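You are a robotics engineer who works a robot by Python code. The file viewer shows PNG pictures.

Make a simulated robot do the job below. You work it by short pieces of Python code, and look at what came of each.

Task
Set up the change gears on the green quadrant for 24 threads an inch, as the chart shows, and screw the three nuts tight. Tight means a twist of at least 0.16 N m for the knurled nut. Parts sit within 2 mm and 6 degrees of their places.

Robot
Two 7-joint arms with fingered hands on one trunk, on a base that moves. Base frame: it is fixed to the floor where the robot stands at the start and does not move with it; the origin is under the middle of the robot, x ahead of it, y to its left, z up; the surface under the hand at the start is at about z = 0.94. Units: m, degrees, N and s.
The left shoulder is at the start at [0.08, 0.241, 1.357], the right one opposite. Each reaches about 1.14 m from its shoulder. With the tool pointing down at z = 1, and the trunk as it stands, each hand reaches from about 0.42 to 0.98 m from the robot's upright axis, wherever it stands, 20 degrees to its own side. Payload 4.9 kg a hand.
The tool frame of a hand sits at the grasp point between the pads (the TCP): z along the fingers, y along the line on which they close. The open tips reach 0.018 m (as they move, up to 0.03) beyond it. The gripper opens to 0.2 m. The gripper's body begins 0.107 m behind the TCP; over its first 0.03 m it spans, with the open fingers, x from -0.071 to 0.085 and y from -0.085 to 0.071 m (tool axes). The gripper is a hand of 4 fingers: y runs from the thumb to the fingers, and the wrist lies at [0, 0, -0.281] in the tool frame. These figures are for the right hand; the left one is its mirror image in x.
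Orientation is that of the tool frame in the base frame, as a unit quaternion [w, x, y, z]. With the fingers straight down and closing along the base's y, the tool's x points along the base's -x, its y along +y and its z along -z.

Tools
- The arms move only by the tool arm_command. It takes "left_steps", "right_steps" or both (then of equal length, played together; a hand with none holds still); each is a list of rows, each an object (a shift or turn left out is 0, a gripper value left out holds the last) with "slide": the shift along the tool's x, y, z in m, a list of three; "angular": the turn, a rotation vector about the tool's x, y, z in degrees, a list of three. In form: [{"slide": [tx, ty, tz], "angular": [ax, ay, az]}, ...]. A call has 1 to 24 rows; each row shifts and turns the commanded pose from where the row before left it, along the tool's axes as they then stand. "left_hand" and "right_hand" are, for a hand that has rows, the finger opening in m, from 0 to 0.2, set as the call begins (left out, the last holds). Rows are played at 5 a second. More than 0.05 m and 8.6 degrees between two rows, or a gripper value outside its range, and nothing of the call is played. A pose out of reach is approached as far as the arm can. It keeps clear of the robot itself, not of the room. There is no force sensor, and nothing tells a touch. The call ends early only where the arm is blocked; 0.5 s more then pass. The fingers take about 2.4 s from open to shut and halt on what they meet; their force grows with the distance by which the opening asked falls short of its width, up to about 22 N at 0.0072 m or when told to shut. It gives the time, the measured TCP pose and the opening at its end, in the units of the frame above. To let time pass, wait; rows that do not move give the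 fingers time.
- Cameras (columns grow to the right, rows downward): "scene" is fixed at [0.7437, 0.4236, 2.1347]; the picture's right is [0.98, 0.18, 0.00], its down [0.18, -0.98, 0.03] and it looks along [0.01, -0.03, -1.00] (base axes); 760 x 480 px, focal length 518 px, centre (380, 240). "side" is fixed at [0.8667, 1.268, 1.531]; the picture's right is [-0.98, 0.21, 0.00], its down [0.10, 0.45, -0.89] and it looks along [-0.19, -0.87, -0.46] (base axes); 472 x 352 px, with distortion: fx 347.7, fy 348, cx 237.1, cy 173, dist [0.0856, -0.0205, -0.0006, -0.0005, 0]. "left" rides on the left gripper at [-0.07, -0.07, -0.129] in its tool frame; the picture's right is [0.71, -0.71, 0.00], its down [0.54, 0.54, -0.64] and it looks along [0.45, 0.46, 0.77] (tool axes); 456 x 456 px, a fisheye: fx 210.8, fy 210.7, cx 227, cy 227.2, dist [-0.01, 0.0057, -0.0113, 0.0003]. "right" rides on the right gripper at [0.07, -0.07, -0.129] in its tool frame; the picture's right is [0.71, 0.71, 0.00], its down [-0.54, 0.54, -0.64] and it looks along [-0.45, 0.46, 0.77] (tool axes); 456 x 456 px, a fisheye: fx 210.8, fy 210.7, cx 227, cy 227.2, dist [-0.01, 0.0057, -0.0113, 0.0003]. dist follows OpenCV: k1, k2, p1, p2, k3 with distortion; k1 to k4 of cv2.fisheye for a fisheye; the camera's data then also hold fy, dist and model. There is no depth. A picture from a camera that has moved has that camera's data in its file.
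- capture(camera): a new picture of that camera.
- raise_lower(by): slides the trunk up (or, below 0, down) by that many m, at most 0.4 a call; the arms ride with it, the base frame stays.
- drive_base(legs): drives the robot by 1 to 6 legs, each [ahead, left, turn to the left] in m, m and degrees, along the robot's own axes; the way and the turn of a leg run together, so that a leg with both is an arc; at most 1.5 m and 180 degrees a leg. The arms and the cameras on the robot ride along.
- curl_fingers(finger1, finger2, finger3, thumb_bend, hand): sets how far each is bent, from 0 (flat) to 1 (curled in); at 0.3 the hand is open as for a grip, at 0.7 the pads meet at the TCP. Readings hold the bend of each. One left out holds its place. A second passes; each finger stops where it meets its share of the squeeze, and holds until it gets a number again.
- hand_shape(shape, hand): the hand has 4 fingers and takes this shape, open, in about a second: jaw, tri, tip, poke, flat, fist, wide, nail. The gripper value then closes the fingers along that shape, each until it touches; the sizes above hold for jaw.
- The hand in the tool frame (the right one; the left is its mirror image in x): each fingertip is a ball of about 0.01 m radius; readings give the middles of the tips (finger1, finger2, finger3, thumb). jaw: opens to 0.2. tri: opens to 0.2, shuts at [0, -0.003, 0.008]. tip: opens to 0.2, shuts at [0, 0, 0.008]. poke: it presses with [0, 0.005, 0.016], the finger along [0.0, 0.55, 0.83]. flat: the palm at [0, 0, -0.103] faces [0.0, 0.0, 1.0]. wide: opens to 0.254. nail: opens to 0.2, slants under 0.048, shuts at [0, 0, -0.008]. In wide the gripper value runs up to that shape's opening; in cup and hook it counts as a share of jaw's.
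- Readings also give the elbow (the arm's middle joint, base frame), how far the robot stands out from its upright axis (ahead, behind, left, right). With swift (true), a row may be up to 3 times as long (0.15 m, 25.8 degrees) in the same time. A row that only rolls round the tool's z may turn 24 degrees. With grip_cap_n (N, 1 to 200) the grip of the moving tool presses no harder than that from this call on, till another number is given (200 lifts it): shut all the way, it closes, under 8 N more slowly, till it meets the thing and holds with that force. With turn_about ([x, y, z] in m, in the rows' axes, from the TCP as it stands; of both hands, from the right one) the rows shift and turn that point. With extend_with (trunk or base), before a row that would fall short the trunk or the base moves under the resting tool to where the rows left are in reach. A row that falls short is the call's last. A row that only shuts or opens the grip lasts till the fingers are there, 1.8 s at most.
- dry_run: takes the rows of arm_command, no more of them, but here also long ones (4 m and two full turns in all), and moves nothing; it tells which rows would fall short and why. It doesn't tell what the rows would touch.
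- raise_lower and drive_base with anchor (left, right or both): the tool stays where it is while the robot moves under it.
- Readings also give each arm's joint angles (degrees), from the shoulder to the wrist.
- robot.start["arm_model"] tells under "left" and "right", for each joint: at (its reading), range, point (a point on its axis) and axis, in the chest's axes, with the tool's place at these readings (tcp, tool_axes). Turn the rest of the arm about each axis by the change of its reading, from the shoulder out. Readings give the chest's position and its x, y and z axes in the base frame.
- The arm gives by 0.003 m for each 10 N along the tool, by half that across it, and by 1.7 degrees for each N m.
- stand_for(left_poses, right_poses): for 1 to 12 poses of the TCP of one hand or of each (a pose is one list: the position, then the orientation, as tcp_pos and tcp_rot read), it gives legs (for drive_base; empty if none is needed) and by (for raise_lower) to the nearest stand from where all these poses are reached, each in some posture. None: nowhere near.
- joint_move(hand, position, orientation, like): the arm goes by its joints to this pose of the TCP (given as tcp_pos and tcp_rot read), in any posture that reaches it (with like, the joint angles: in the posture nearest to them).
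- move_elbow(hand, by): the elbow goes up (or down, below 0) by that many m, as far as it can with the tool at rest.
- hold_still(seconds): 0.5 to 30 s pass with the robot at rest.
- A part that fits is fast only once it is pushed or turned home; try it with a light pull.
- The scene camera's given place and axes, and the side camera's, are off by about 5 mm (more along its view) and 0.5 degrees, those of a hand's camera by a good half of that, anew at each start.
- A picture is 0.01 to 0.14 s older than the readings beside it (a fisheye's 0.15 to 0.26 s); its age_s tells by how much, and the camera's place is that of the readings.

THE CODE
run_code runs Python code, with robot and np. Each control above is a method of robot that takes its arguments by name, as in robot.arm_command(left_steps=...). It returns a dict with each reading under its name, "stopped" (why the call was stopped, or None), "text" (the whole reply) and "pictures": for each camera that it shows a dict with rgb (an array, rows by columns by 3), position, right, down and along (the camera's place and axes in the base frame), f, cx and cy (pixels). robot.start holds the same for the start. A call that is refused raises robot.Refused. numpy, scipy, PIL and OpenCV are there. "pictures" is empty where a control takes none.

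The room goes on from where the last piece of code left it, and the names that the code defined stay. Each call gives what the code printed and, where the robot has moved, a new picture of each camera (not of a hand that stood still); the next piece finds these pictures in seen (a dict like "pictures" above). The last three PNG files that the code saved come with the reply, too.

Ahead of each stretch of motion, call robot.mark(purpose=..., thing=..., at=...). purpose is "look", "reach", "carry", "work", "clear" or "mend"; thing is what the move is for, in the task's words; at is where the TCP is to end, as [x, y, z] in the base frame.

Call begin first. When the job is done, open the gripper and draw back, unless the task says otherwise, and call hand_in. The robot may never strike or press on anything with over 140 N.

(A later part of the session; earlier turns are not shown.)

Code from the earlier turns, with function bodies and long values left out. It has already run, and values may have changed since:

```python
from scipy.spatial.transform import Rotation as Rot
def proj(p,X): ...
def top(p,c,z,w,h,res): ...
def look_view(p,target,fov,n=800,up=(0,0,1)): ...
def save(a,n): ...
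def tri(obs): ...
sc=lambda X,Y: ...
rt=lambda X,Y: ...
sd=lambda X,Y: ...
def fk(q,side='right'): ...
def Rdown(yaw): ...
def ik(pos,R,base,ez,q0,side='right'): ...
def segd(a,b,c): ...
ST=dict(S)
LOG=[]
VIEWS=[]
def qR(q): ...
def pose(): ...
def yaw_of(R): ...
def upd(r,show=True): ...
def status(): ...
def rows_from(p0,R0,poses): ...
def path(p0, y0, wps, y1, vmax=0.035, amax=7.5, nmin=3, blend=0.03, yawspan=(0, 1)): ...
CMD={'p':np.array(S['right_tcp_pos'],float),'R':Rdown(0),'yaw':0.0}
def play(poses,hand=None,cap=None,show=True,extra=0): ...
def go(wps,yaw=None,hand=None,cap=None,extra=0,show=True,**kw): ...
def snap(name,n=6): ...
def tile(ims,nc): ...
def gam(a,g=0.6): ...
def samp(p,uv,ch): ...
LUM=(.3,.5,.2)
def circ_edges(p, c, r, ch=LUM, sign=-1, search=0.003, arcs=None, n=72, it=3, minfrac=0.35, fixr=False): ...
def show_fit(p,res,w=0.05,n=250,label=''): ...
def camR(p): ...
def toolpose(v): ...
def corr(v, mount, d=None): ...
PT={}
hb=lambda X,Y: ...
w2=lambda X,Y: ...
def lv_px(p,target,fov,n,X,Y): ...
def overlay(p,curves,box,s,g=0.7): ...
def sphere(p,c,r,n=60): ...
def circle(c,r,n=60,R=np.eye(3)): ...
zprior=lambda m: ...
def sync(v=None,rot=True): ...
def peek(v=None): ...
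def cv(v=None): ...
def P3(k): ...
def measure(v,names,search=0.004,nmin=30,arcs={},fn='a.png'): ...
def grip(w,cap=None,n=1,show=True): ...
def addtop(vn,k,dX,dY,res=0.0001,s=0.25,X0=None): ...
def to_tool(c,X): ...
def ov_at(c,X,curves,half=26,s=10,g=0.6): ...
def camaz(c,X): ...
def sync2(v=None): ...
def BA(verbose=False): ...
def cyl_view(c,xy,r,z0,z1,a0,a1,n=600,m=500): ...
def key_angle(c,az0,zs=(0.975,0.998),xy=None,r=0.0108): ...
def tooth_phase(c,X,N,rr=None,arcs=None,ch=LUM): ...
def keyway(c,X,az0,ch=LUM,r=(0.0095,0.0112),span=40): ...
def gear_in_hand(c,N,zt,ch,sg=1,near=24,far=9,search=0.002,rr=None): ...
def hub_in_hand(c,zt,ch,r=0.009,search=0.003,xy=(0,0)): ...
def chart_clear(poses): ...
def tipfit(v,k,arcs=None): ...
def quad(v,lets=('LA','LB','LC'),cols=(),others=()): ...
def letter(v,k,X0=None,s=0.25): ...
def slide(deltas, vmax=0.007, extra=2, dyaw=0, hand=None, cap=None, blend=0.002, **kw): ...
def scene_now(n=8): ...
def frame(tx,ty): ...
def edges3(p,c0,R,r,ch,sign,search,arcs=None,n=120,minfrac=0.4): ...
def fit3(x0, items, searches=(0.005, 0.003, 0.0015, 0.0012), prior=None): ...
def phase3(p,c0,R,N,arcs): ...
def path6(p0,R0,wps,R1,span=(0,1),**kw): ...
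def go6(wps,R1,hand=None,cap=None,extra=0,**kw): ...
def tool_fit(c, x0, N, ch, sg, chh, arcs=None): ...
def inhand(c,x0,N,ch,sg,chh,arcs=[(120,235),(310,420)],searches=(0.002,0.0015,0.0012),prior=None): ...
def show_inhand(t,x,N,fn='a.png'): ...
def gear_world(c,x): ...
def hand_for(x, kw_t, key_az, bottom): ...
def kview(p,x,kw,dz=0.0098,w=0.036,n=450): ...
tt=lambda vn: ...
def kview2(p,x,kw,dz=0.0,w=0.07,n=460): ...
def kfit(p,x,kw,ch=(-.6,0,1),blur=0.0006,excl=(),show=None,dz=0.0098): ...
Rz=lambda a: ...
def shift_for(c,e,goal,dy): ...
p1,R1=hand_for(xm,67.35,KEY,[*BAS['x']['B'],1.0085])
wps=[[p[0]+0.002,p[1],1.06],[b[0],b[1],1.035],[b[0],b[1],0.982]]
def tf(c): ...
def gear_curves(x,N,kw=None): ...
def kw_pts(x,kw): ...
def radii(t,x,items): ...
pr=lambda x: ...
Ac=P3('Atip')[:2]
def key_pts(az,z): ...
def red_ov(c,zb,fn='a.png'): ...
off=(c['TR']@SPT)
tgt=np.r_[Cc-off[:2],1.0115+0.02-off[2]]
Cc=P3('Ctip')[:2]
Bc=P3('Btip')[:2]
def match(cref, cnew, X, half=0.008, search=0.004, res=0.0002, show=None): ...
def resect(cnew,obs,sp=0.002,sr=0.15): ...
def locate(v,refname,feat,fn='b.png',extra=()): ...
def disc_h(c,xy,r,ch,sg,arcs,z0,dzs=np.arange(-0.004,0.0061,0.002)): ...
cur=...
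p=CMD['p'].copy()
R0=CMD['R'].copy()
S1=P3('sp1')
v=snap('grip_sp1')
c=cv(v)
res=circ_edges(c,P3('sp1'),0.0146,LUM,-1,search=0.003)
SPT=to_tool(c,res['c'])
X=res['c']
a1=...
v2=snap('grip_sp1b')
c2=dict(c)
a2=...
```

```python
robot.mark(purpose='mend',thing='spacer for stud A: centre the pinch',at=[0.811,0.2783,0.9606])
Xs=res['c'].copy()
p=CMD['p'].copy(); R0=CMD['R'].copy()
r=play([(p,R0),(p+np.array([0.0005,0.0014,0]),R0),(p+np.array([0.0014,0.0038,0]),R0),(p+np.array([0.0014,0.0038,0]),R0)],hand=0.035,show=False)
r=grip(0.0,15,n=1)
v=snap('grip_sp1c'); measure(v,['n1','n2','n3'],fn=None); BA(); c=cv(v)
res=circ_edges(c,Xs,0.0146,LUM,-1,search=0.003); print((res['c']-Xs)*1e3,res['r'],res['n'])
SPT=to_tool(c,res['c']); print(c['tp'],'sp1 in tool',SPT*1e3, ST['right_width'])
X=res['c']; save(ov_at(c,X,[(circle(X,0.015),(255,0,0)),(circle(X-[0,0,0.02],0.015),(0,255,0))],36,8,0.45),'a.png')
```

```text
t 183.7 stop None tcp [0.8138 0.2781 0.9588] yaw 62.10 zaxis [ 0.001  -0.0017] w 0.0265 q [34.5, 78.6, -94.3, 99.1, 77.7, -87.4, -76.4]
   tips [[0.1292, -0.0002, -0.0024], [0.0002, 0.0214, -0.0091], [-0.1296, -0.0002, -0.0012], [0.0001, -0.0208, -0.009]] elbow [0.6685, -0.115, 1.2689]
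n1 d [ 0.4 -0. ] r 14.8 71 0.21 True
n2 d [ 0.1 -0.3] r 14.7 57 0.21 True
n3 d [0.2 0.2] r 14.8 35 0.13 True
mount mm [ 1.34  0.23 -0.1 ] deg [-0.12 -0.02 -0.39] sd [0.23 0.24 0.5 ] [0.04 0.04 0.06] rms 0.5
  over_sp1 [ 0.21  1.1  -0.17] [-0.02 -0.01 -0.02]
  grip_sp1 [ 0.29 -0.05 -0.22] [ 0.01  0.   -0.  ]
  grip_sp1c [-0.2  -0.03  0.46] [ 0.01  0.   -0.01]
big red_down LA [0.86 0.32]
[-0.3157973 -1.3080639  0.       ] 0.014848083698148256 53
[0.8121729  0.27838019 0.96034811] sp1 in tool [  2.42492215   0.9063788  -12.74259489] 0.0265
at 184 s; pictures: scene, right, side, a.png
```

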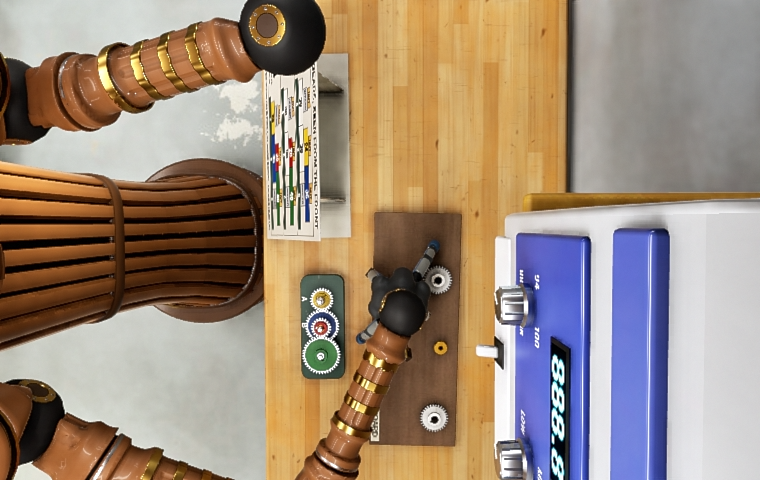

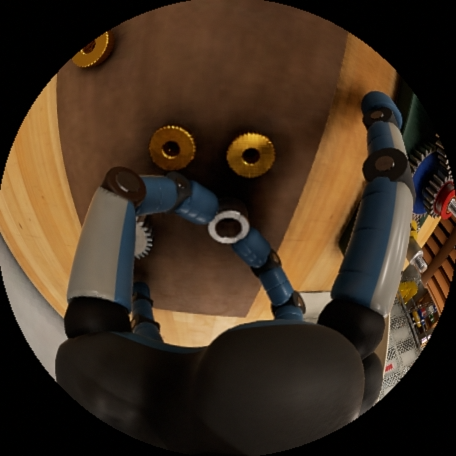

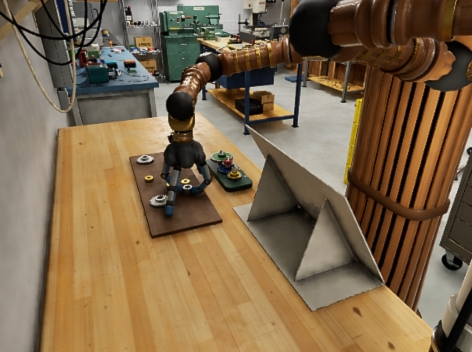

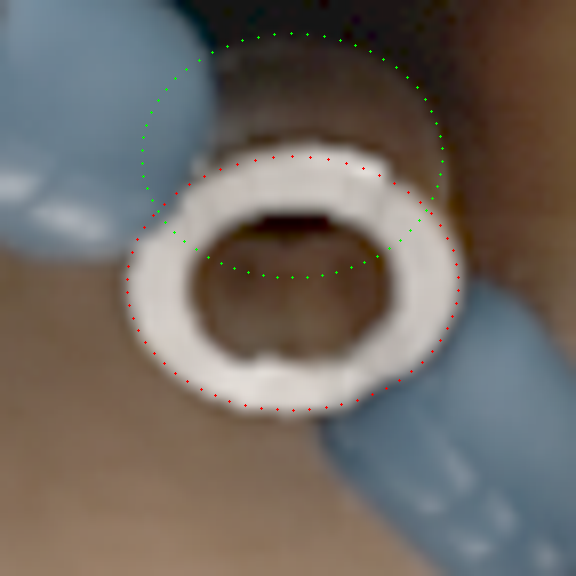

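```python
CMD['p']=c['tp'].copy(); p=CMD['p'].copy(); R0=CMD['R'].copy(); TR0=c['TR'].copy()
Ac=P3('Atip')[:2]
robot.mark(purpose='carry',thing='spacer onto stud A',at=[Ac[0],Ac[1],0.9935])
r=play([(p+np.array([0,0,dz]),R0) for dz in (0.0,0.003,0.009,0.016,0.021)],show=False)
v=snap('lift_sp1',3); c=cv(v); X=c['tp']+c['TR']@SPT
res=circ_edges(c,X,0.0148,LUM,-1,search=0.003); S2_=to_tool(c,res['c']); print(SPT*1e3,S2_*1e3,res['r'],res['n'],ST['right_width']); VIEWS.pop()
assert np.linalg.norm(S2_-SPT)<0.0012 and res['n']>40
R1=Rz(-6)@R0; off=Rz(-6)@(TR0@S2_)
tgt=np.r_[Ac-off[:2],1.0105+0.02-off[2]]; print(tgt)
wps=[[p[0],p[1],1.04],[tgt[0]+0.06,tgt[1]+0.01,1.048],[tgt[0],tgt[1],1.048],tgt]
print(chart_clear([(q,yaw_of(R_)) for q,R_ in path6(p,R0,wps,R1)]+[(tgt-[0,0,0.025],56)]))
r=go6(wps,R1,extra=2,vmax=0.026,blend=0.022,span=(0.2,0.8))
v=snap('sp_aboveA'); c=cv(v)
X=c['tp']+c['TR']@S2_
cur=[(circle(X,0.015),(255,0,0)),(circle(X-[0,0,0.02],0.015),(0,255,0)),(circle(np.r_[Cc,1.0199],0.005),(0,255,255)),(circle(np.r_[Bc,1.0199],0.005),(0,255,255)),(circle(np.r_[Ac,1.0199],0.005),(0,255,255)),(circle(np.r_[Bc,1.0065],0.015),(0,255,255)),(circle(np.r_[Cc,0.9965],0.0364),(0,255,255))]
save(overlay(c,cur,(130,20,330,290),4,0.6),'a.png')
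```

```text
[  2.42492215   0.9063788  -12.74259489] [  2.37786442   0.98352609 -12.74249363] 0.014798703718557866 52 0.0265
[0.64893194 0.23405488 1.01775765]
{'cam': np.float64(0.219), 'palm': np.float64(0.054), 'pinch': np.float64(0.063), 'spare': np.float64(0.096)}
t 188.0 stop None tcp [0.6491 0.2337 1.0146] yaw 56.31 zaxis [0. 0.] w 0.0265 q [44.1, 80.4, -93.8, 128.7, 79.8, -93.1, -51.2]
   tips [[0.1157, -0.0005, 0.006], [0.0002, 0.0214, -0.0091], [-0.1157, -0.0003, 0.0059], [0.0001, -0.0208, -0.009]] elbow [0.6423, -0.1823, 1.2827]
   meas-cmd mm [ 0.17 -0.35 -3.16] rot [-0.    0.    0.31]
at 188 s; pictures: scene, right, side, a.png
```

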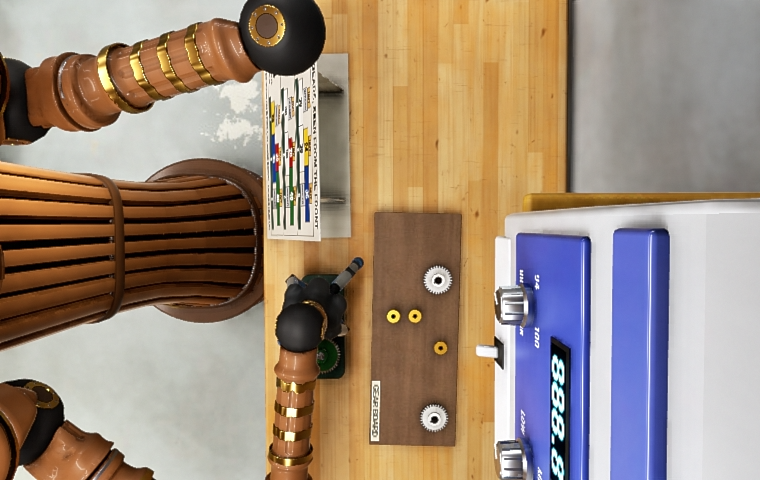

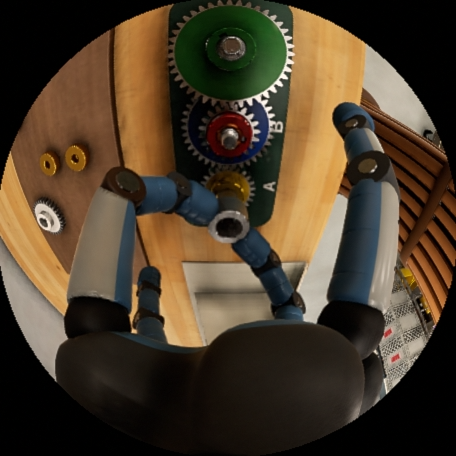

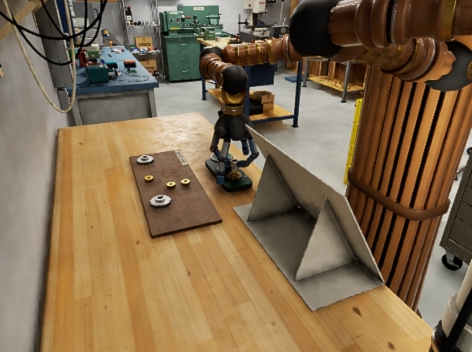

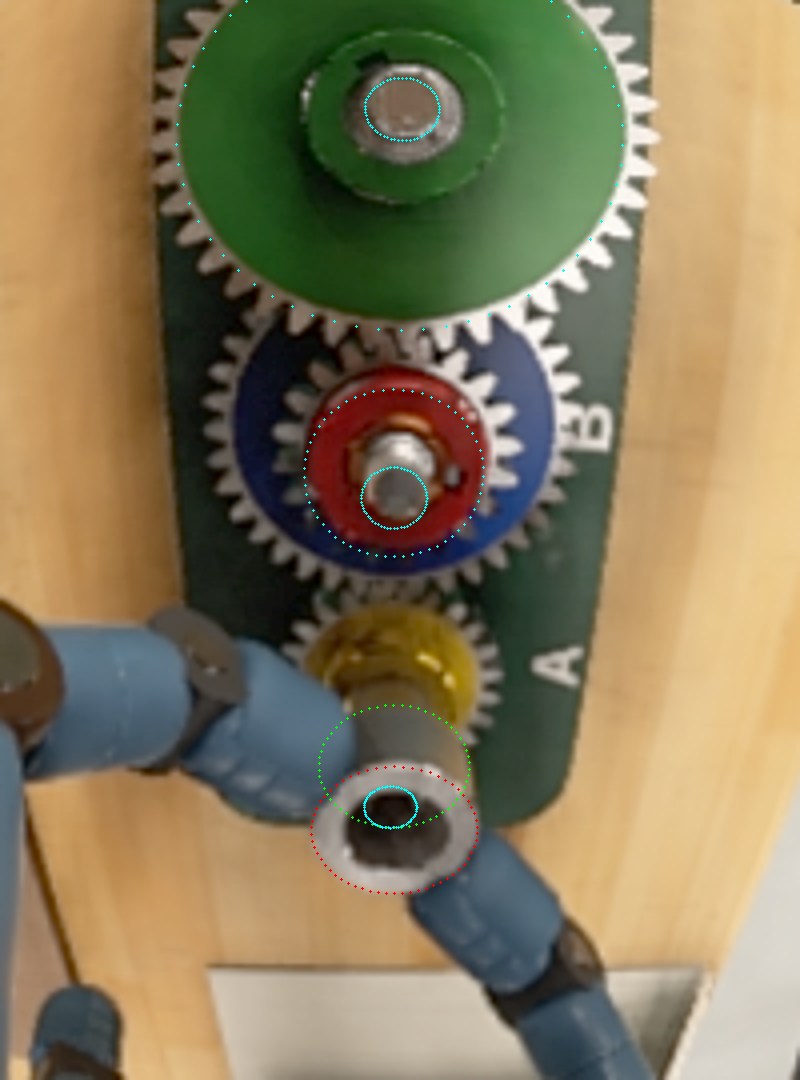

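```python
c=quad(v,('LA',),others=('n1','n2','w1'))
def ring_obs(c,X,r,ch,sg,arcs=None,search=0.002):
    a=circ_edges(c,X,r,ch,sg,search=search,arcs=arcs); print(np.round((a['c']-X)[:2]*1e3,2),round(a['r']*1e3,2),a['n'],round(a['rms'],2)); return (np.array(X),proj(c,a['c']),0.25)
Ac,Bc,Cc=[P3(k)[:2] for k in('Atip','Btip','Ctip')]
obs=[ring_obs(c,np.r_[Cc,0.9965],0.0362,(1,-1,0),1),ring_obs(c,np.r_[Cc,1.0063],0.009,(1,-1,0),-1),ring_obs(c,np.r_[Bc,0.9765],0.0324,(1,0,-1),1,[(-30,230)])]
obs+=[(P3(k),PT[v['name'],k][0],0.3) for k in('LA','n1','n2','w1') if (v['name'],k) in PT]
c=resect(c,obs)
X=c['tp']+c['TR']@S2_
res=circ_edges(c,X,0.0149,LUM,-1,search=0.002); print('inhand shift',(res['c']-X)*1e3,res['r'],res['n'],'off A',(res['c'][:2]-Ac)*1e3,'bottom z',X[2]-0.02)
ims=[ov_at(c,np.r_[q,1.015],[(circle(np.r_[q,1.0199],0.005,24),(0,255,255)),(circle(np.r_[q,1.0063],0.009,30),(255,255,0))],20,10,0.6) for q in(Cc,Bc)]
ims.append(ov_at(c,X-[0,0,0.012],[(circle(res['c'],0.015),(255,0,0)),(circle(res['c']-[0,0,0.02],0.015),(0,255,0)),(circle(np.r_[Ac,0.9865],0.009,30),(0,255,255)),(circle(np.r_[Ac,0.9865],0.015,30),(0,255,255))],40,5,0.6))
save(tile(ims,3),'a.png')
```

```text
n1 d [ 0.5 -1.1] r 14.9 58 0.25 True
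n2 d [-0.1 -1.3] r 14.5 45 0.25 True
w1 d [ 0.7 -1.1] r 8.9 55 0.28 True
mount mm [ 1.33  0.22 -0.09] deg [-0.12 -0.02 -0.4 ] sd [0.23 0.24 0.5 ] [0.04 0.04 0.06] rms 0.5
  grip_sp1 [ 0.28 -0.06 -0.21] [ 0.01  0.   -0.  ]
  grip_sp1c [-0.22 -0.04  0.47] [ 0.01  0.   -0.01]
  sp_aboveA [ 0.25  1.61 -0.6 ] [ 0.02  0.02 -0.02]
big red_down LA [0.91 0.34]
[ 0.22 -0.09] 36.21 72 0.11
[ 0.19 -0.05] 9.19 65 0.18
[0.41 0.42] 32.2 39 0.09
resect [-0.36 -0.05 -0.16] [ 0.02 -0.06 -0.02] res [-0.   0.4 -0.2  0.1  1.7 -1.6 -0.8  0.6  0.1 -0.4 -1.   0.3  0.3  0.2]
inhand shift [-0.39854314 -1.30596846  0.        ] 0.014465152287729854 38 off A [-0.75540805 -0.88962861] bottom z 1.0082363632748474
at 188 s; pictures: a.png
```

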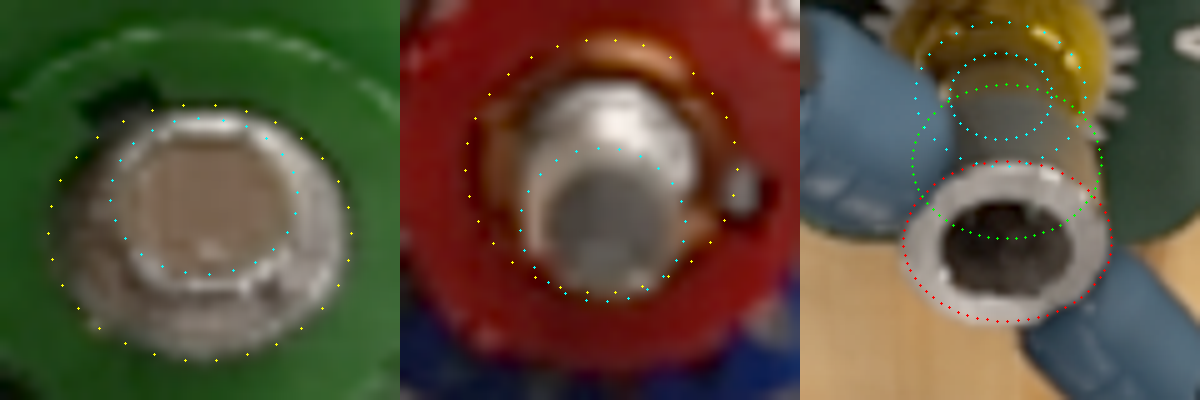

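```python
def locA(v):
    c=quad(v,('LA',),others=('n1','n2','w1'))
    obs=[ring_obs(c,np.r_[Cc,0.9965],0.0362,(1,-1,0),1),ring_obs(c,np.r_[Cc,1.0063],0.009,(1,-1,0),-1),ring_obs(c,np.r_[Bc,0.9765],0.0324,(1,0,-1),1,[(-30,230)])]
    obs+=[(P3(k),PT[v['name'],k][0],0.3) for k in('LA','n1','n2','w1') if (v['name'],k) in PT]
    return resect(c,obs)
z0=c['tp'][2]
r=slide([[0.0006,0.0001,-0.001],[0.0006,0.0001,-0.0075]],vmax=0.003,extra=2,blend=0.001)
v=snap('sp_onA'); c=locA(v)
X=c['tp']+c['TR']@S2_
res=circ_edges(c,X,0.0149,LUM,-1,search=0.002); print('dz',(c['tp'][2]-z0)*1e3,'inhand shift',(res['c']-X)*1e3,res['r'],res['n'],'off A',(res['c'][:2]-Ac)*1e3,(X[:2]-Ac)*1e3,'bottom z',X[2]-0.02)
save(ov_at(c,X-[0,0,0.012],[(circle(X,0.015),(255,0,0)),(circle(X-[0,0,0.02],0.015),(0,255,0)),(circle(np.r_[Ac,1.0199],0.005,30),(0,255,255)),(circle(np.r_[Ac,0.9865],0.015,30),(0,255,255))],40,9,0.6),'a.png')
```

```text
t 189.3 stop None tcp [0.6497 0.234  1.0101] yaw 56.31 zaxis [0. 0.] w 0.0266 q [44.0, 80.0, -94.4, 128.4, 79.1, -92.8, -51.4]
   tips [[0.1157, -0.0005, 0.006], [0.0002, 0.0214, -0.0091], [-0.1157, -0.0003, 0.0059], [0.0001, -0.0208, -0.009]] elbow [0.6418, -0.18, 1.2812]
   meas-cmd mm [ 0.17 -0.15 -0.16] rot [-0.    0.    0.31]
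n1 d [0.7 1.2] r 14.9 55 0.25 True
n2 d [0.4 1.2] r 14.7 46 0.3 True
w1 d [0.9 1.1] r 8.7 59 0.23 True
mount mm [ 1.35  0.21 -0.09] deg [-0.12 -0.02 -0.39] sd [0.23 0.24 0.5 ] [0.04 0.04 0.06] rms 0.5
  grip_sp1c [-0.2   0.    0.48] [ 0.01  0.   -0.01]
  sp_aboveA [ 0.25  1.64 -0.58] [ 0.02  0.02 -0.02]
  sp_onA [-0.19 -0.74 -0.5 ] [ 0.  0. -0.]
big red_down LA [0.91 0.34]
[0.16 0.35] 36.09 72 0.11
[0.21 0.39] 9.2 66 0.12
[0.44 0.72] 32.13 33 0.11
resect [-0.3  -0.42  0.13] [ 0.02 -0.03  0.02] res [-0.3  0.2  0.   0.   1.5 -1.6 -1.3  0.8  0.1  0.1 -0.6  0.   0.4  0.2]
dz -5.258096551687519 inhand shift [ 0.01426634 -0.48571403  0.        ] 0.01501761910540489 43 off A [0.46342698 0.59126388] [0.44916063 1.07697791] bottom z 1.0029769417242251
at 189 s; pictures: scene, right, side, a.png
```

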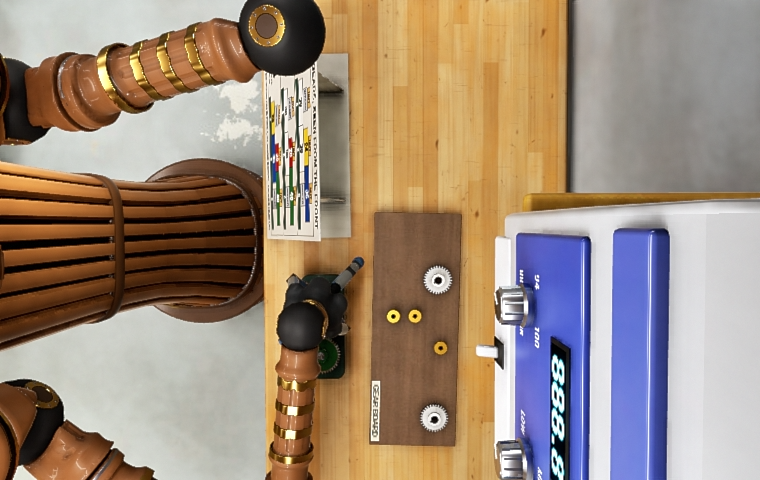

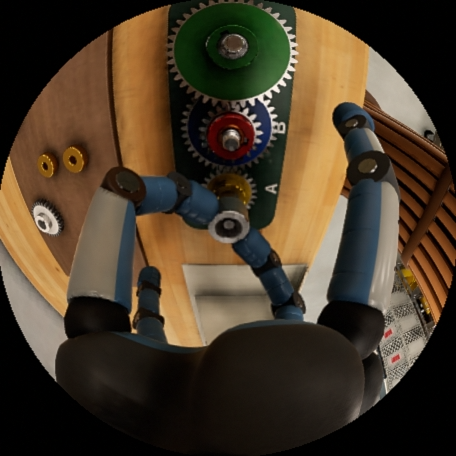

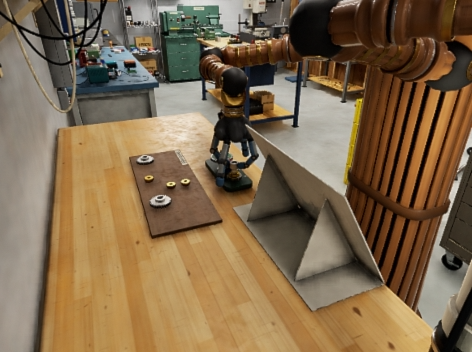

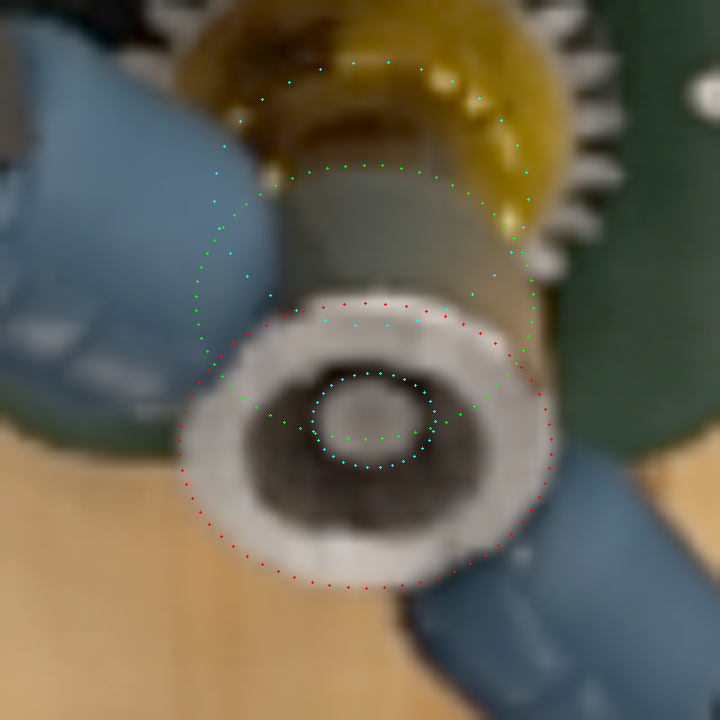

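```python
z0=c['tp'][2]
r=slide([[-0.0004,-0.0006,-0.002],[-0.0004,-0.0006,-0.0176]],vmax=0.006,extra=2,blend=0.001)
v=snap('sp_downA'); c=locA(v)
X=c['tp']+c['TR']@S2_
print('dz',(c['tp'][2]-z0)*1e3,(X[:2]-Ac)*1e3,'bottom z',X[2]-0.02)
save(ov_at(c,X-[0,0,0.002],[(circle(np.r_[Ac,1.0065],0.015),(255,0,0)),(circle(np.r_[Ac,0.9865],0.015),(0,255,0)),(circle(np.r_[Ac,1.0199],0.005,30),(0,255,255)),(circle(np.r_[Ac,1.0065],0.009,30),(0,255,255))],40,9,0.6),'a.png')
```

```text
t 191.0 stop None tcp [0.6492 0.2345 0.9916] yaw 56.21 zaxis [-0.0008 -0.0027] w 0.0269 q [44.2, 78.8, -96.4, 127.9, 76.9, -92.0, -51.7]
   tips [[0.1157, -0.0005, 0.006], [-0.0019, 0.0223, -0.0092], [-0.1157, -0.0003, 0.0059], [0.0001, -0.0208, -0.009]] elbow [0.6366, -0.1825, 1.2709]
   meas-cmd mm [ 0.07  0.95 -1.06] rot [-0.15  0.05  0.21]
n1 d [0.6 0.5] r 14.7 56 0.28 True
n2 d [0.2 0.9] r 14.8 42 0.24 True
w1 d [0.6 0.7] r 8.7 60 0.21 True
mount mm [ 1.35  0.21 -0.1 ] deg [-0.12 -0.02 -0.39] sd [0.22 0.24 0.5 ] [0.04 0.04 0.06] rms 0.5
  sp_aboveA [ 0.26  1.62 -0.58] [ 0.02  0.02 -0.01]
  sp_onA [-0.19 -0.77 -0.5 ] [0. 0. 0.]
  sp_downA [-0.17  0.09 -0.06] [ 0.01  0.06 -0.12]
big red_down LA [0.95 0.34]
[0.28 0.33] 36.2 60 0.1
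[0.28 0.47] 9.24 65 0.14
[0.75 0.82] 32.32 23 0.09
resect [-0.32 -0.49  0.16] [ 0.04 -0.01 -0.  ] res [-0.3  0.6 -0.  -0.3  3.1 -2.1 -1.7  1.2  0.1  0.3 -0.7 -0.4  0.5  0.3]
dz -18.64806137249353 [0.07657045 0.78012637] bottom z 0.9843323408456044
at 191 s; pictures: scene, right, side, a.png
```

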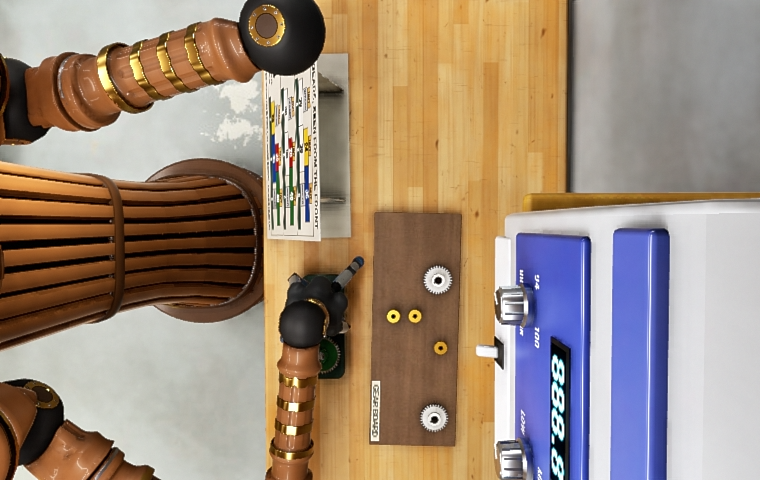

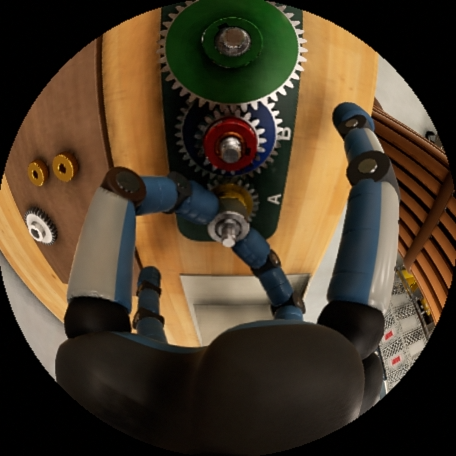

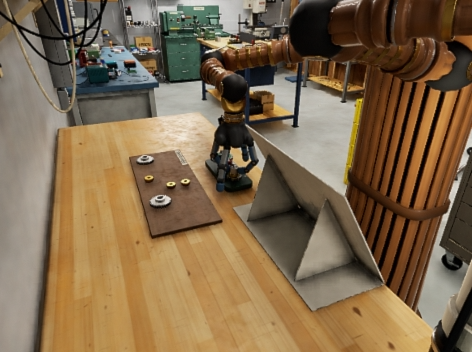

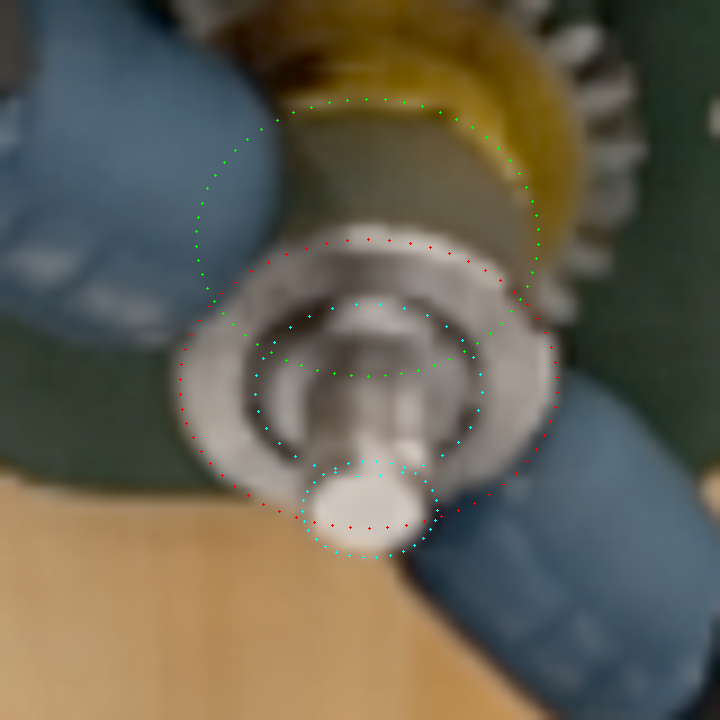

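```python
CMD['p']=c['tp']-np.array([0,0,0.0005]); p=CMD['p'].copy(); R0=CMD['R'].copy(); N1=P3('n1'); print(N1)
wps=[[p[0],p[1],1.052],[p[0]+0.08,p[1]-0.008,1.052],[N1[0],N1[1],1.028]]
pp=path6(p+np.array([0,0,0.014]),R0,wps,Rdown(146),vmax=0.03,amax=8.3,blend=0.025,span=(0.17,1))
cl=chart_clear([(q,yaw_of(R_)) for q,R_ in pp]); print(len(pp),cl); assert min(cl.values())>0.02
robot.mark(purpose='clear',thing='spacer on stud A',at=[p[0],p[1],1.04])
r=play([(p+np.array([0,0,0.0005]),R0),(p+np.array([0,0,0.0015]),R0),(p+np.array([0,0,0.005]),R0),(p+np.array([0,0,0.014]),R0)],hand=0.037,show=False)
robot.mark(purpose='reach',thing='first knurled nut',at=[N1[0],N1[1],0.972])
r=go6(wps,Rdown(146),vmax=0.03,amax=8.3,blend=0.025,span=(0.17,1))
r=upd(robot.hand_shape(shape='jaw',hand='right'))
r=go([[N1[0],N1[1],0.992]],146,hand=0.042,vmax=0.005,extra=2)
v=snap('over_n1'); measure(v,['n1','n2','n3','w1'],fn='a.png'); BA(); c=cv(v)
print(c['tp'],yaw_of(c['TR']),c['TR'][:,2],'n1 in tool',to_tool(c,P3('n1'))*1e3, (P3('n1')-c['tp'])*1e3, ST['right_width'])
```

```text
[0.81302467 0.22228821 0.96684871]
16 {'cam': np.float64(0.218), 'palm': np.float64(0.053), 'pinch': np.float64(0.063), 'spare': np.float64(0.089)}
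t 196.5 stop None tcp [0.8127 0.2214 1.028 ] yaw 146.06 zaxis [ 0.0021 -0.0069] w 0.0368 q [41.0, 85.5, -92.3, 104.6, 84.7, -89.1, -162.0]
   tips [[0.146, 0.0007, -0.0134], [-0.0001, 0.0278, -0.0078], [-0.1456, -0.0003, -0.0131], [0.0004, -0.0279, -0.0085]] elbow [0.6542, -0.1632, 1.3268]
   meas-cmd mm [-0.32 -0.89  0.  ] rot [-0.4  -0.12  0.06]
t 197.4 stop None tcp [0.8132 0.2211 1.0282] yaw 146.03 zaxis [-0.0004 -0.0082] w 0.1931 q [41.0, 85.5, -92.3, 104.5, 84.6, -89.1, -161.9]
   tips [[0.1105, 0.0002, 0.0076], [0.0, 0.1067, 0.009], [-0.111, 0.0003, 0.0076], [0.0002, -0.1065, 0.0087]] elbow [0.6542, -0.1632, 1.3268]
t 200.3 stop None tcp [0.8135 0.2205 0.9935] yaw 146.03 zaxis [-0.0004 -0.0082] w 0.0456 q [41.0, 83.0, -94.5, 103.8, 81.6, -87.5, -162.3]
   tips [[0.0251, 0.0004, 0.0067], [-0.0001, 0.0245, 0.0058], [-0.0258, -0.0001, 0.0055], [-0.0011, -0.0314, 0.007]] elbow [0.6541, -0.1632, 1.3014]
   meas-cmd mm [ 0.48 -1.79  1.5 ] rot [-0.47  0.02  0.03]
n1 d [2.1 0.1] r 15.0 46 0.16 True
n2 d [ 1.7 -0.2] r 15.0 58 0.18 True
n3 d [1.3 0.4] r 14.5 72 0.21 True
w1 d [ 0.8 -0.6] r 9.0 67 0.09 True
mount mm [ 1.34  0.23 -0.1 ] deg [-0.12 -0.02 -0.38] sd [0.22 0.24 0.5 ] [0.04 0.04 0.06] rms 0.51
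  sp_onA [-0.19 -0.77 -0.51] [0.   0.   0.01]
  sp_downA [-0.18  0.09 -0.08] [ 0.01  0.06 -0.11]
  over_n1 [-1.17  0.3   0.97] [-0.01  0.02 -0.11]
big red_down LA [0.97 0.34]
[0.81316517 0.22143786 0.99344373] 145.91953420661258 [ 0.00158083 -0.00828865 -0.9999644 ] n1 in tool [-0.73978577 -0.8237243  26.62173881] [ -0.10903795   0.87610048 -26.63012093] 0.0456
at 200 s; pictures: scene, right, side, a.png
```

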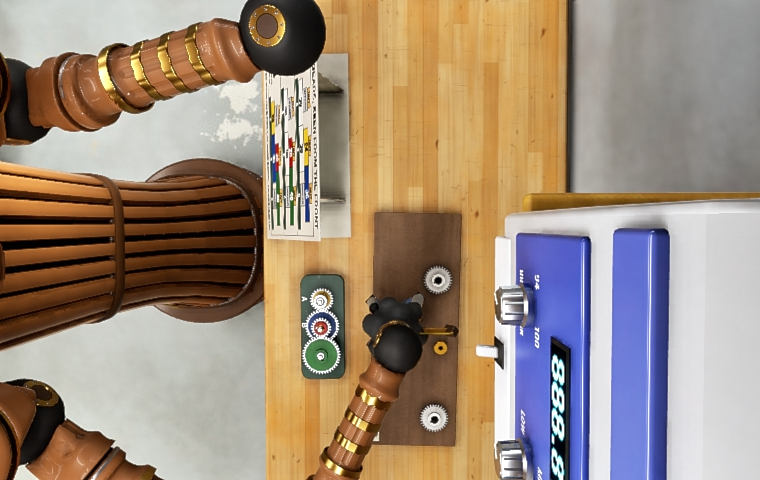

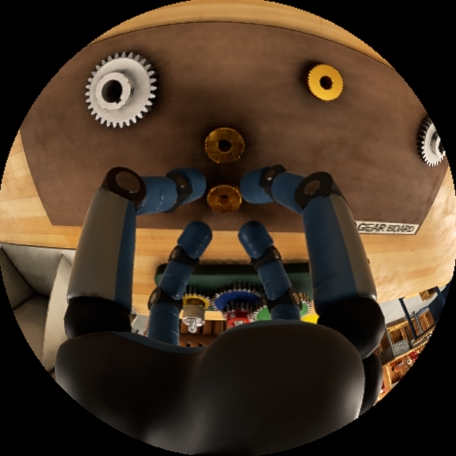

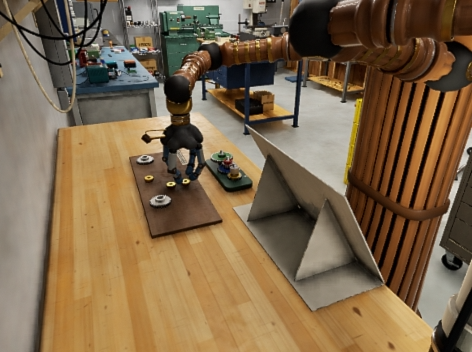

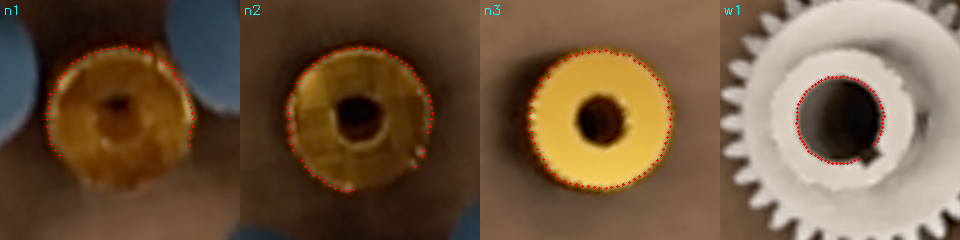

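```python
r=robot.capture(camera='right'); print({k:r[k] for k in r if k in('time','right_fingertips','right_width','right_bend','right_tcp_pos')}, list(r.keys()))
for l in LOG:
    if l.get('right_shape')=='jaw': print(l['time'],l['right_width'],np.round(np.array(l['right_fingertips'])*1e3,1).tolist(),l['right_bend'])
```

```text
{} ['stopped', 'text', 'taken', 'pictures']
2.6 0.0556 [[33.7, 0.1, 7.2], [-0.5, 32.1, 6.4], [-33.4, 0.5, 6.4], [0.6, -37.8, 7.1]] [0.61, 0.61, 0.61, 0.58]
5.1 0.05 [[33.5, 0.2, 7.8], [0.4, 34.5, 8.0], [-34.5, -0.4, 8.1], [0.1, -35.0, 7.7]] [0.6, 0.6, 0.6, 0.6]
9.4 0.042 [[31.0, 0.4, 7.7], [-0.4, 30.0, 8.1], [-29.5, 0.2, 8.0], [0.3, -31.0, 8.0]] [0.62, 0.62, 0.62, 0.61]
10.5 0.042 [[31.0, 0.4, 7.7], [-0.4, 30.0, 8.1], [-29.5, 0.2, 8.0], [0.3, -31.0, 8.0]] [0.62, 0.62, 0.62, 0.61]
12.3 0.0162 [[16.3, 0.2, 7.6], [0.2, 15.0, 6.8], [-15.9, 0.2, 6.9], [-0.1, -17.4, 7.3]] [0.67, 0.68, 0.68, 0.67]
17.4 0.0162 [[16.8, 0.1, 7.2], [-0.1, 15.2, 8.0], [-15.9, 0.2, 6.9], [-0.1, -17.4, 7.3]] [0.67, 0.68, 0.68, 0.67]
18.7 0.0164 [[16.8, 0.1, 7.2], [-0.1, 15.2, 8.0], [-15.9, 0.2, 6.9], [-0.1, -17.4, 7.3]] [0.68, 0.68, 0.68, 0.67]
21.4 0.016 [[16.8, 0.1, 7.2], [-0.1, 15.2, 8.0], [-15.9, 0.2, 6.9], [-0.1, -17.4, 7.3]] [0.68, 0.68, 0.68, 0.66]
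23.2 0.0486 [[33.8, -0.5, 8.0], [-0.5, 35.6, 8.9], [-33.6, 0.4, 7.8], [-0.1, -33.2, 7.9]] [0.6, 0.6, 0.6, 0.6]
26.9 0.0426 [[32.4, 0.1, 8.4], [0.4, 30.7, 7.7], [-32.1, 0.1, 7.9], [0.2, -30.8, 7.9]] [0.61, 0.61, 0.61, 0.62]
27.9 0.0426 [[32.4, 0.1, 8.4], [0.4, 30.7, 7.7], [-32.1, 0.1, 7.9], [0.2, -30.8, 7.9]] [0.61, 0.61, 0.61, 0.62]
29.6 0.0218 [[20.2, -0.1, 7.2], [0.3, 21.9, 7.7], [-21.7, -0.2, 8.1], [0.3, -21.6, 9.1]] [0.66, 0.65, 0.65, 0.66]
31.5 0.0195 [[16.7, -0.6, 5.7], [0.2, 17.8, 5.8], [-17.0, -1.2, 6.7], [-0.2, -14.9, 5.7]] [0.68, 0.68, 0.68, 0.67]
33.0 0.0194 [[16.7, -0.6, 5.7], [0.2, 17.8, 5.8], [-17.0, -1.2, 6.7], [-0.2, -14.9, 5.7]] [0.68, 0.68, 0.68, 0.67]
34.2 0.0639 [[41.7, -0.9, 8.0], [0.4, 42.6, 8.1], [-42.0, 0.5, 8.0], [-0.6, -41.9, 7.9]] [0.57, 0.57, 0.57, 0.57]
37.1 0.0631 [[41.7, -0.9, 8.0], [0.1, 41.4, 9.2], [-42.0, 0.5, 8.0], [-0.6, -41.9, 7.9]] [0.57, 0.57, 0.57, 0.57]
38.3 0.0637 [[41.7, -0.9, 8.0], [0.2, 40.8, 7.5], [-42.0, 0.5, 8.0], [-0.6, -41.9, 7.9]] [0.57, 0.57, 0.57, 0.57]
39.6 0.0465 [[33.4, -0.2, 7.6], [-0.3, 33.5, 8.1], [-32.4, -0.2, 8.1], [0.4, -32.2, 7.9]] [0.61, 0.6, 0.61, 0.61]
41.7 0.0106 [[18.6, -0.6, 9.3], [-0.3, 18.4, 8.6], [-16.0, -0.1, 9.0], [-0.2, -13.6, 7.1]] [0.66, 0.66, 0.67, 0.68]
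42.4 0.0 [[12.0, 0.0, 10.9], [0.1, 11.9, 10.1], [-12.0, 0.8, 11.2], [-0.4, -9.7, 10.3]] [0.67, 0.68, 0.68, 0.7]
46.1 0.0602 [[38.5, 0.1, 8.1], [-0.3, 39.6, 8.1], [-39.3, 0.5, 9.5], [-0.2, -40.2, 8.1]] [0.58, 0.58, 0.58, 0.58]
48.0 0.0604 [[38.5, 0.1, 8.1], [-0.3, 39.6, 8.1], [-40.5, -0.6, 7.9], [-0.2, -40.2, 8.1]] [0.58, 0.58, 0.58, 0.58]
48.7 0.0468 [[34.0, 0.0, 8.4], [-0.3, 35.2, 7.7], [-34.2, 0.5, 8.0], [-0.4, -32.9, 8.9]] [0.6, 0.6, 0.6, 0.61]
49.2 0.0485 [[33.3, 0.2, 7.4], [1.0, 32.8, 7.2], [-32.6, -0.8, 8.4], [0.8, -32.0, 8.3]] [0.61, 0.61, 0.61, 0.6]
49.7 0.0483 [[33.3, 0.2, 7.4], [1.0, 32.8, 7.2], [-32.6, -0.8, 8.4], [0.8, -32.0, 8.3]] [0.61, 0.61, 0.61, 0.6]
51.8 0.0241 [[22.4, 0.2, 9.6], [0.2, 23.3, 8.7], [-22.8, 0.1, 9.2], [0.3, -23.2, 8.2]] [0.64, 0.65, 0.65, 0.65]
52.8 0.0484 [[34.0, 0.1, 7.6], [0.0, 33.9, 8.2], [-33.7, -0.3, 8.8], [0.1, -33.2, 6.8]] [0.6, 0.6, 0.6, 0.6]
54.0 0.0483 [[34.0, 0.1, 7.6], [0.0, 33.9, 8.2], [-33.8, -0.1, 8.9], [0.1, -33.2, 6.8]] [0.6, 0.6, 0.6, 0.6]
197.4 0.1931 [[110.5, 0.2, 7.6], [0.0, 106.7, 9.0], [-111.0, 0.3, 7.6], [0.2, -106.5, 8.7]] [0.3, 0.31, 0.29, 0.32]
200.3 0.0456 [[25.1, 0.4, 6.7], [-0.1, 24.5, 5.8], [-25.8, -0.1, 5.5], [-1.1, -31.4, 7.0]] [0.65, 0.65, 0.65, 0.6]
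at 200 s; pictures: none, as the robot has not moved
```

```python
p=CMD['p'].copy(); R1=Rot.from_euler('x',0.35,degrees=True).as_matrix()@CMD['R']
r=go6([p+np.array([-0.0001,0.0007,-0.0218])],R1,vmax=0.008,extra=2)
v=snap('at_n1'); measure(v,['n1','n2','n3','w1'],fn='a.png'); BA(); c=cv(v)
print(c['tp'],yaw_of(c['TR']),c['TR'][:,2],'n1 in tool',to_tool(c,P3('n1'))*1e3, (P3('n1')-c['tp'])*1e3, ST['right_width'])
```

```text
t 201.9 stop None tcp [0.8138 0.2211 0.9718] yaw 145.92 zaxis [ 0. -0.] w 0.0425 q [41.1, 81.6, -96.3, 103.1, 80.2, -85.6, -162.8]
   tips [[0.0315, -0.0006, 0.0082], [0.0007, 0.0303, 0.0076], [-0.0311, -0.0006, 0.0078], [0.0001, -0.03, 0.0078]] elbow [0.6494, -0.161, 1.2926]
   meas-cmd mm [ 0.88 -1.89  1.6 ] rot [-0.35  0.   -0.08]
n1 d [ 0.3 -0.8] r 14.9 56 0.26 True
n2 d [ 0.4 -0.7] r 14.9 51 0.14 True
n3 d [ 0.2 -0.7] r 14.6 72 0.2 True
w1 d [-0.5 -0.4] r 9.1 67 0.09 True
mount mm [ 1.37  0.21 -0.1 ] deg [-0.13 -0.03 -0.38] sd [0.22 0.24 0.5 ] [0.04 0.04 0.06] rms 0.51
  sp_downA [-0.19  0.08 -0.07] [ 0.01  0.06 -0.1 ]
  over_n1 [-1.17  0.27  1.03] [-0.    0.01 -0.09]
  at_n1 [-0.06  0.79 -0.  ] [-0.02  0.07 -0.13]
big red_down LA [0.98 0.34]
[0.81317178 0.22107449 0.97205235] 145.9431430679877 [-1.69834714e-03 -6.76371970e-04 -9.99998329e-01] n1 in tool [-0.76508304 -0.97369168  5.2387072 ] [-0.09747416  1.23160088 -5.23938343] 0.0425
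at 202 s; pictures: scene, right, side, a.png
```

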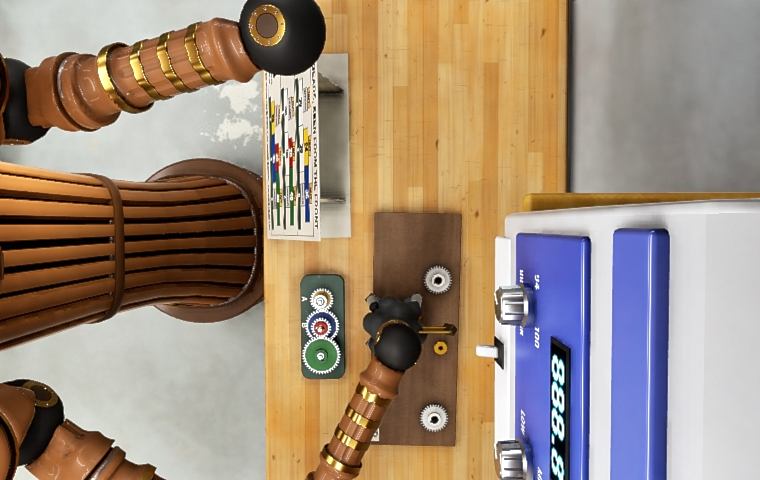

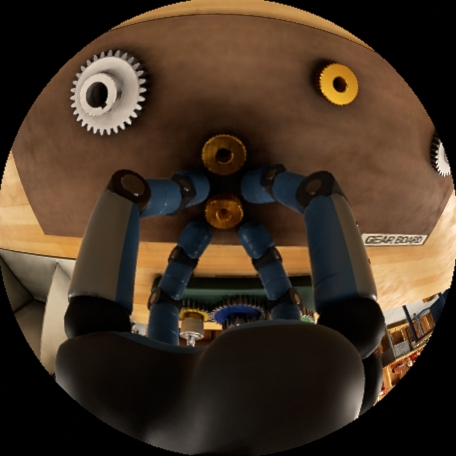

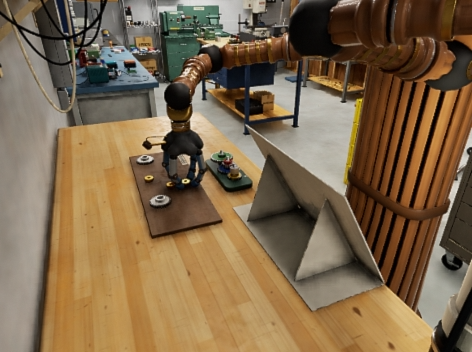

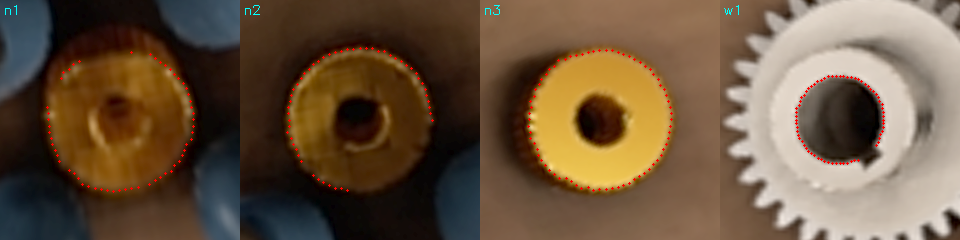

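```python
p=CMD['p'].copy(); R0=CMD['R'].copy()
r=play([(p+np.array([0,0.0009,-0.0007]),R0)],show=False)
r=grip(0.0,10,n=1)
v=snap('grip_n1'); measure(v,['n2','n3','w1'],fn=None); BA(); c=cv(v)
NCH=(0.6,0.6,-0.6)
res=circ_edges(c,P3('n1'),0.015,NCH,-1,search=0.003); print((res['c']-P3('n1'))*1e3,res['r'],res['n'])
NT=to_tool(c,res['c']); print(c['tp'],'nut in tool',NT*1e3,ST['right_width'])
X=res['c']; save(ov_at(c,X,[(circle(X,0.015),(255,0,0)),(circle(X,0.005,24),(255,0,0)),(circle(X-[0,0,0.013],0.015),(0,255,0))],36,12,0.5),'a.png')
```

```text
t 203.2 stop None tcp [0.8138 0.223  0.9713] yaw 145.92 zaxis [-0.0019  0.0006] w 0.0298 q [40.9, 81.5, -96.3, 102.9, 80.2, -85.7, -162.8]
   tips [[0.0253, 0.0, 0.0079], [0.0006, 0.0253, 0.0077], [-0.0236, 0.0005, 0.0079], [-0.0005, -0.0249, 0.0082]] elbow [0.6514, -0.162, 1.2908]
n2 d [1.  1.1] r 14.9 59 0.2 True
n3 d [0.5 1.2] r 14.6 72 0.16 True
w1 d [0.5 0.8] r 9.1 67 0.1 True
mount mm [ 1.36  0.23 -0.11] deg [-0.13 -0.03 -0.38] sd [0.22 0.23 0.5 ] [0.04 0.04 0.06] rms 0.51
  over_n1 [-1.14  0.32  1.01] [-0.    0.   -0.09]
  at_n1 [-0.05  0.85 -0.02] [-0.02  0.06 -0.13]
  grip_n1 [-0.58 -0.94  0.43] [-0.01  0.02 -0.01]
big red_down LA [0.98 0.34]
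[0.10057014 0.15918917 0.        ] 0.014985902895482987 60
[0.8129864  0.22291712 0.97160681] nut in tool [0.4150319  0.22361626 4.82064258] 0.0298
at 203 s; pictures: scene, right, side, a.png
```

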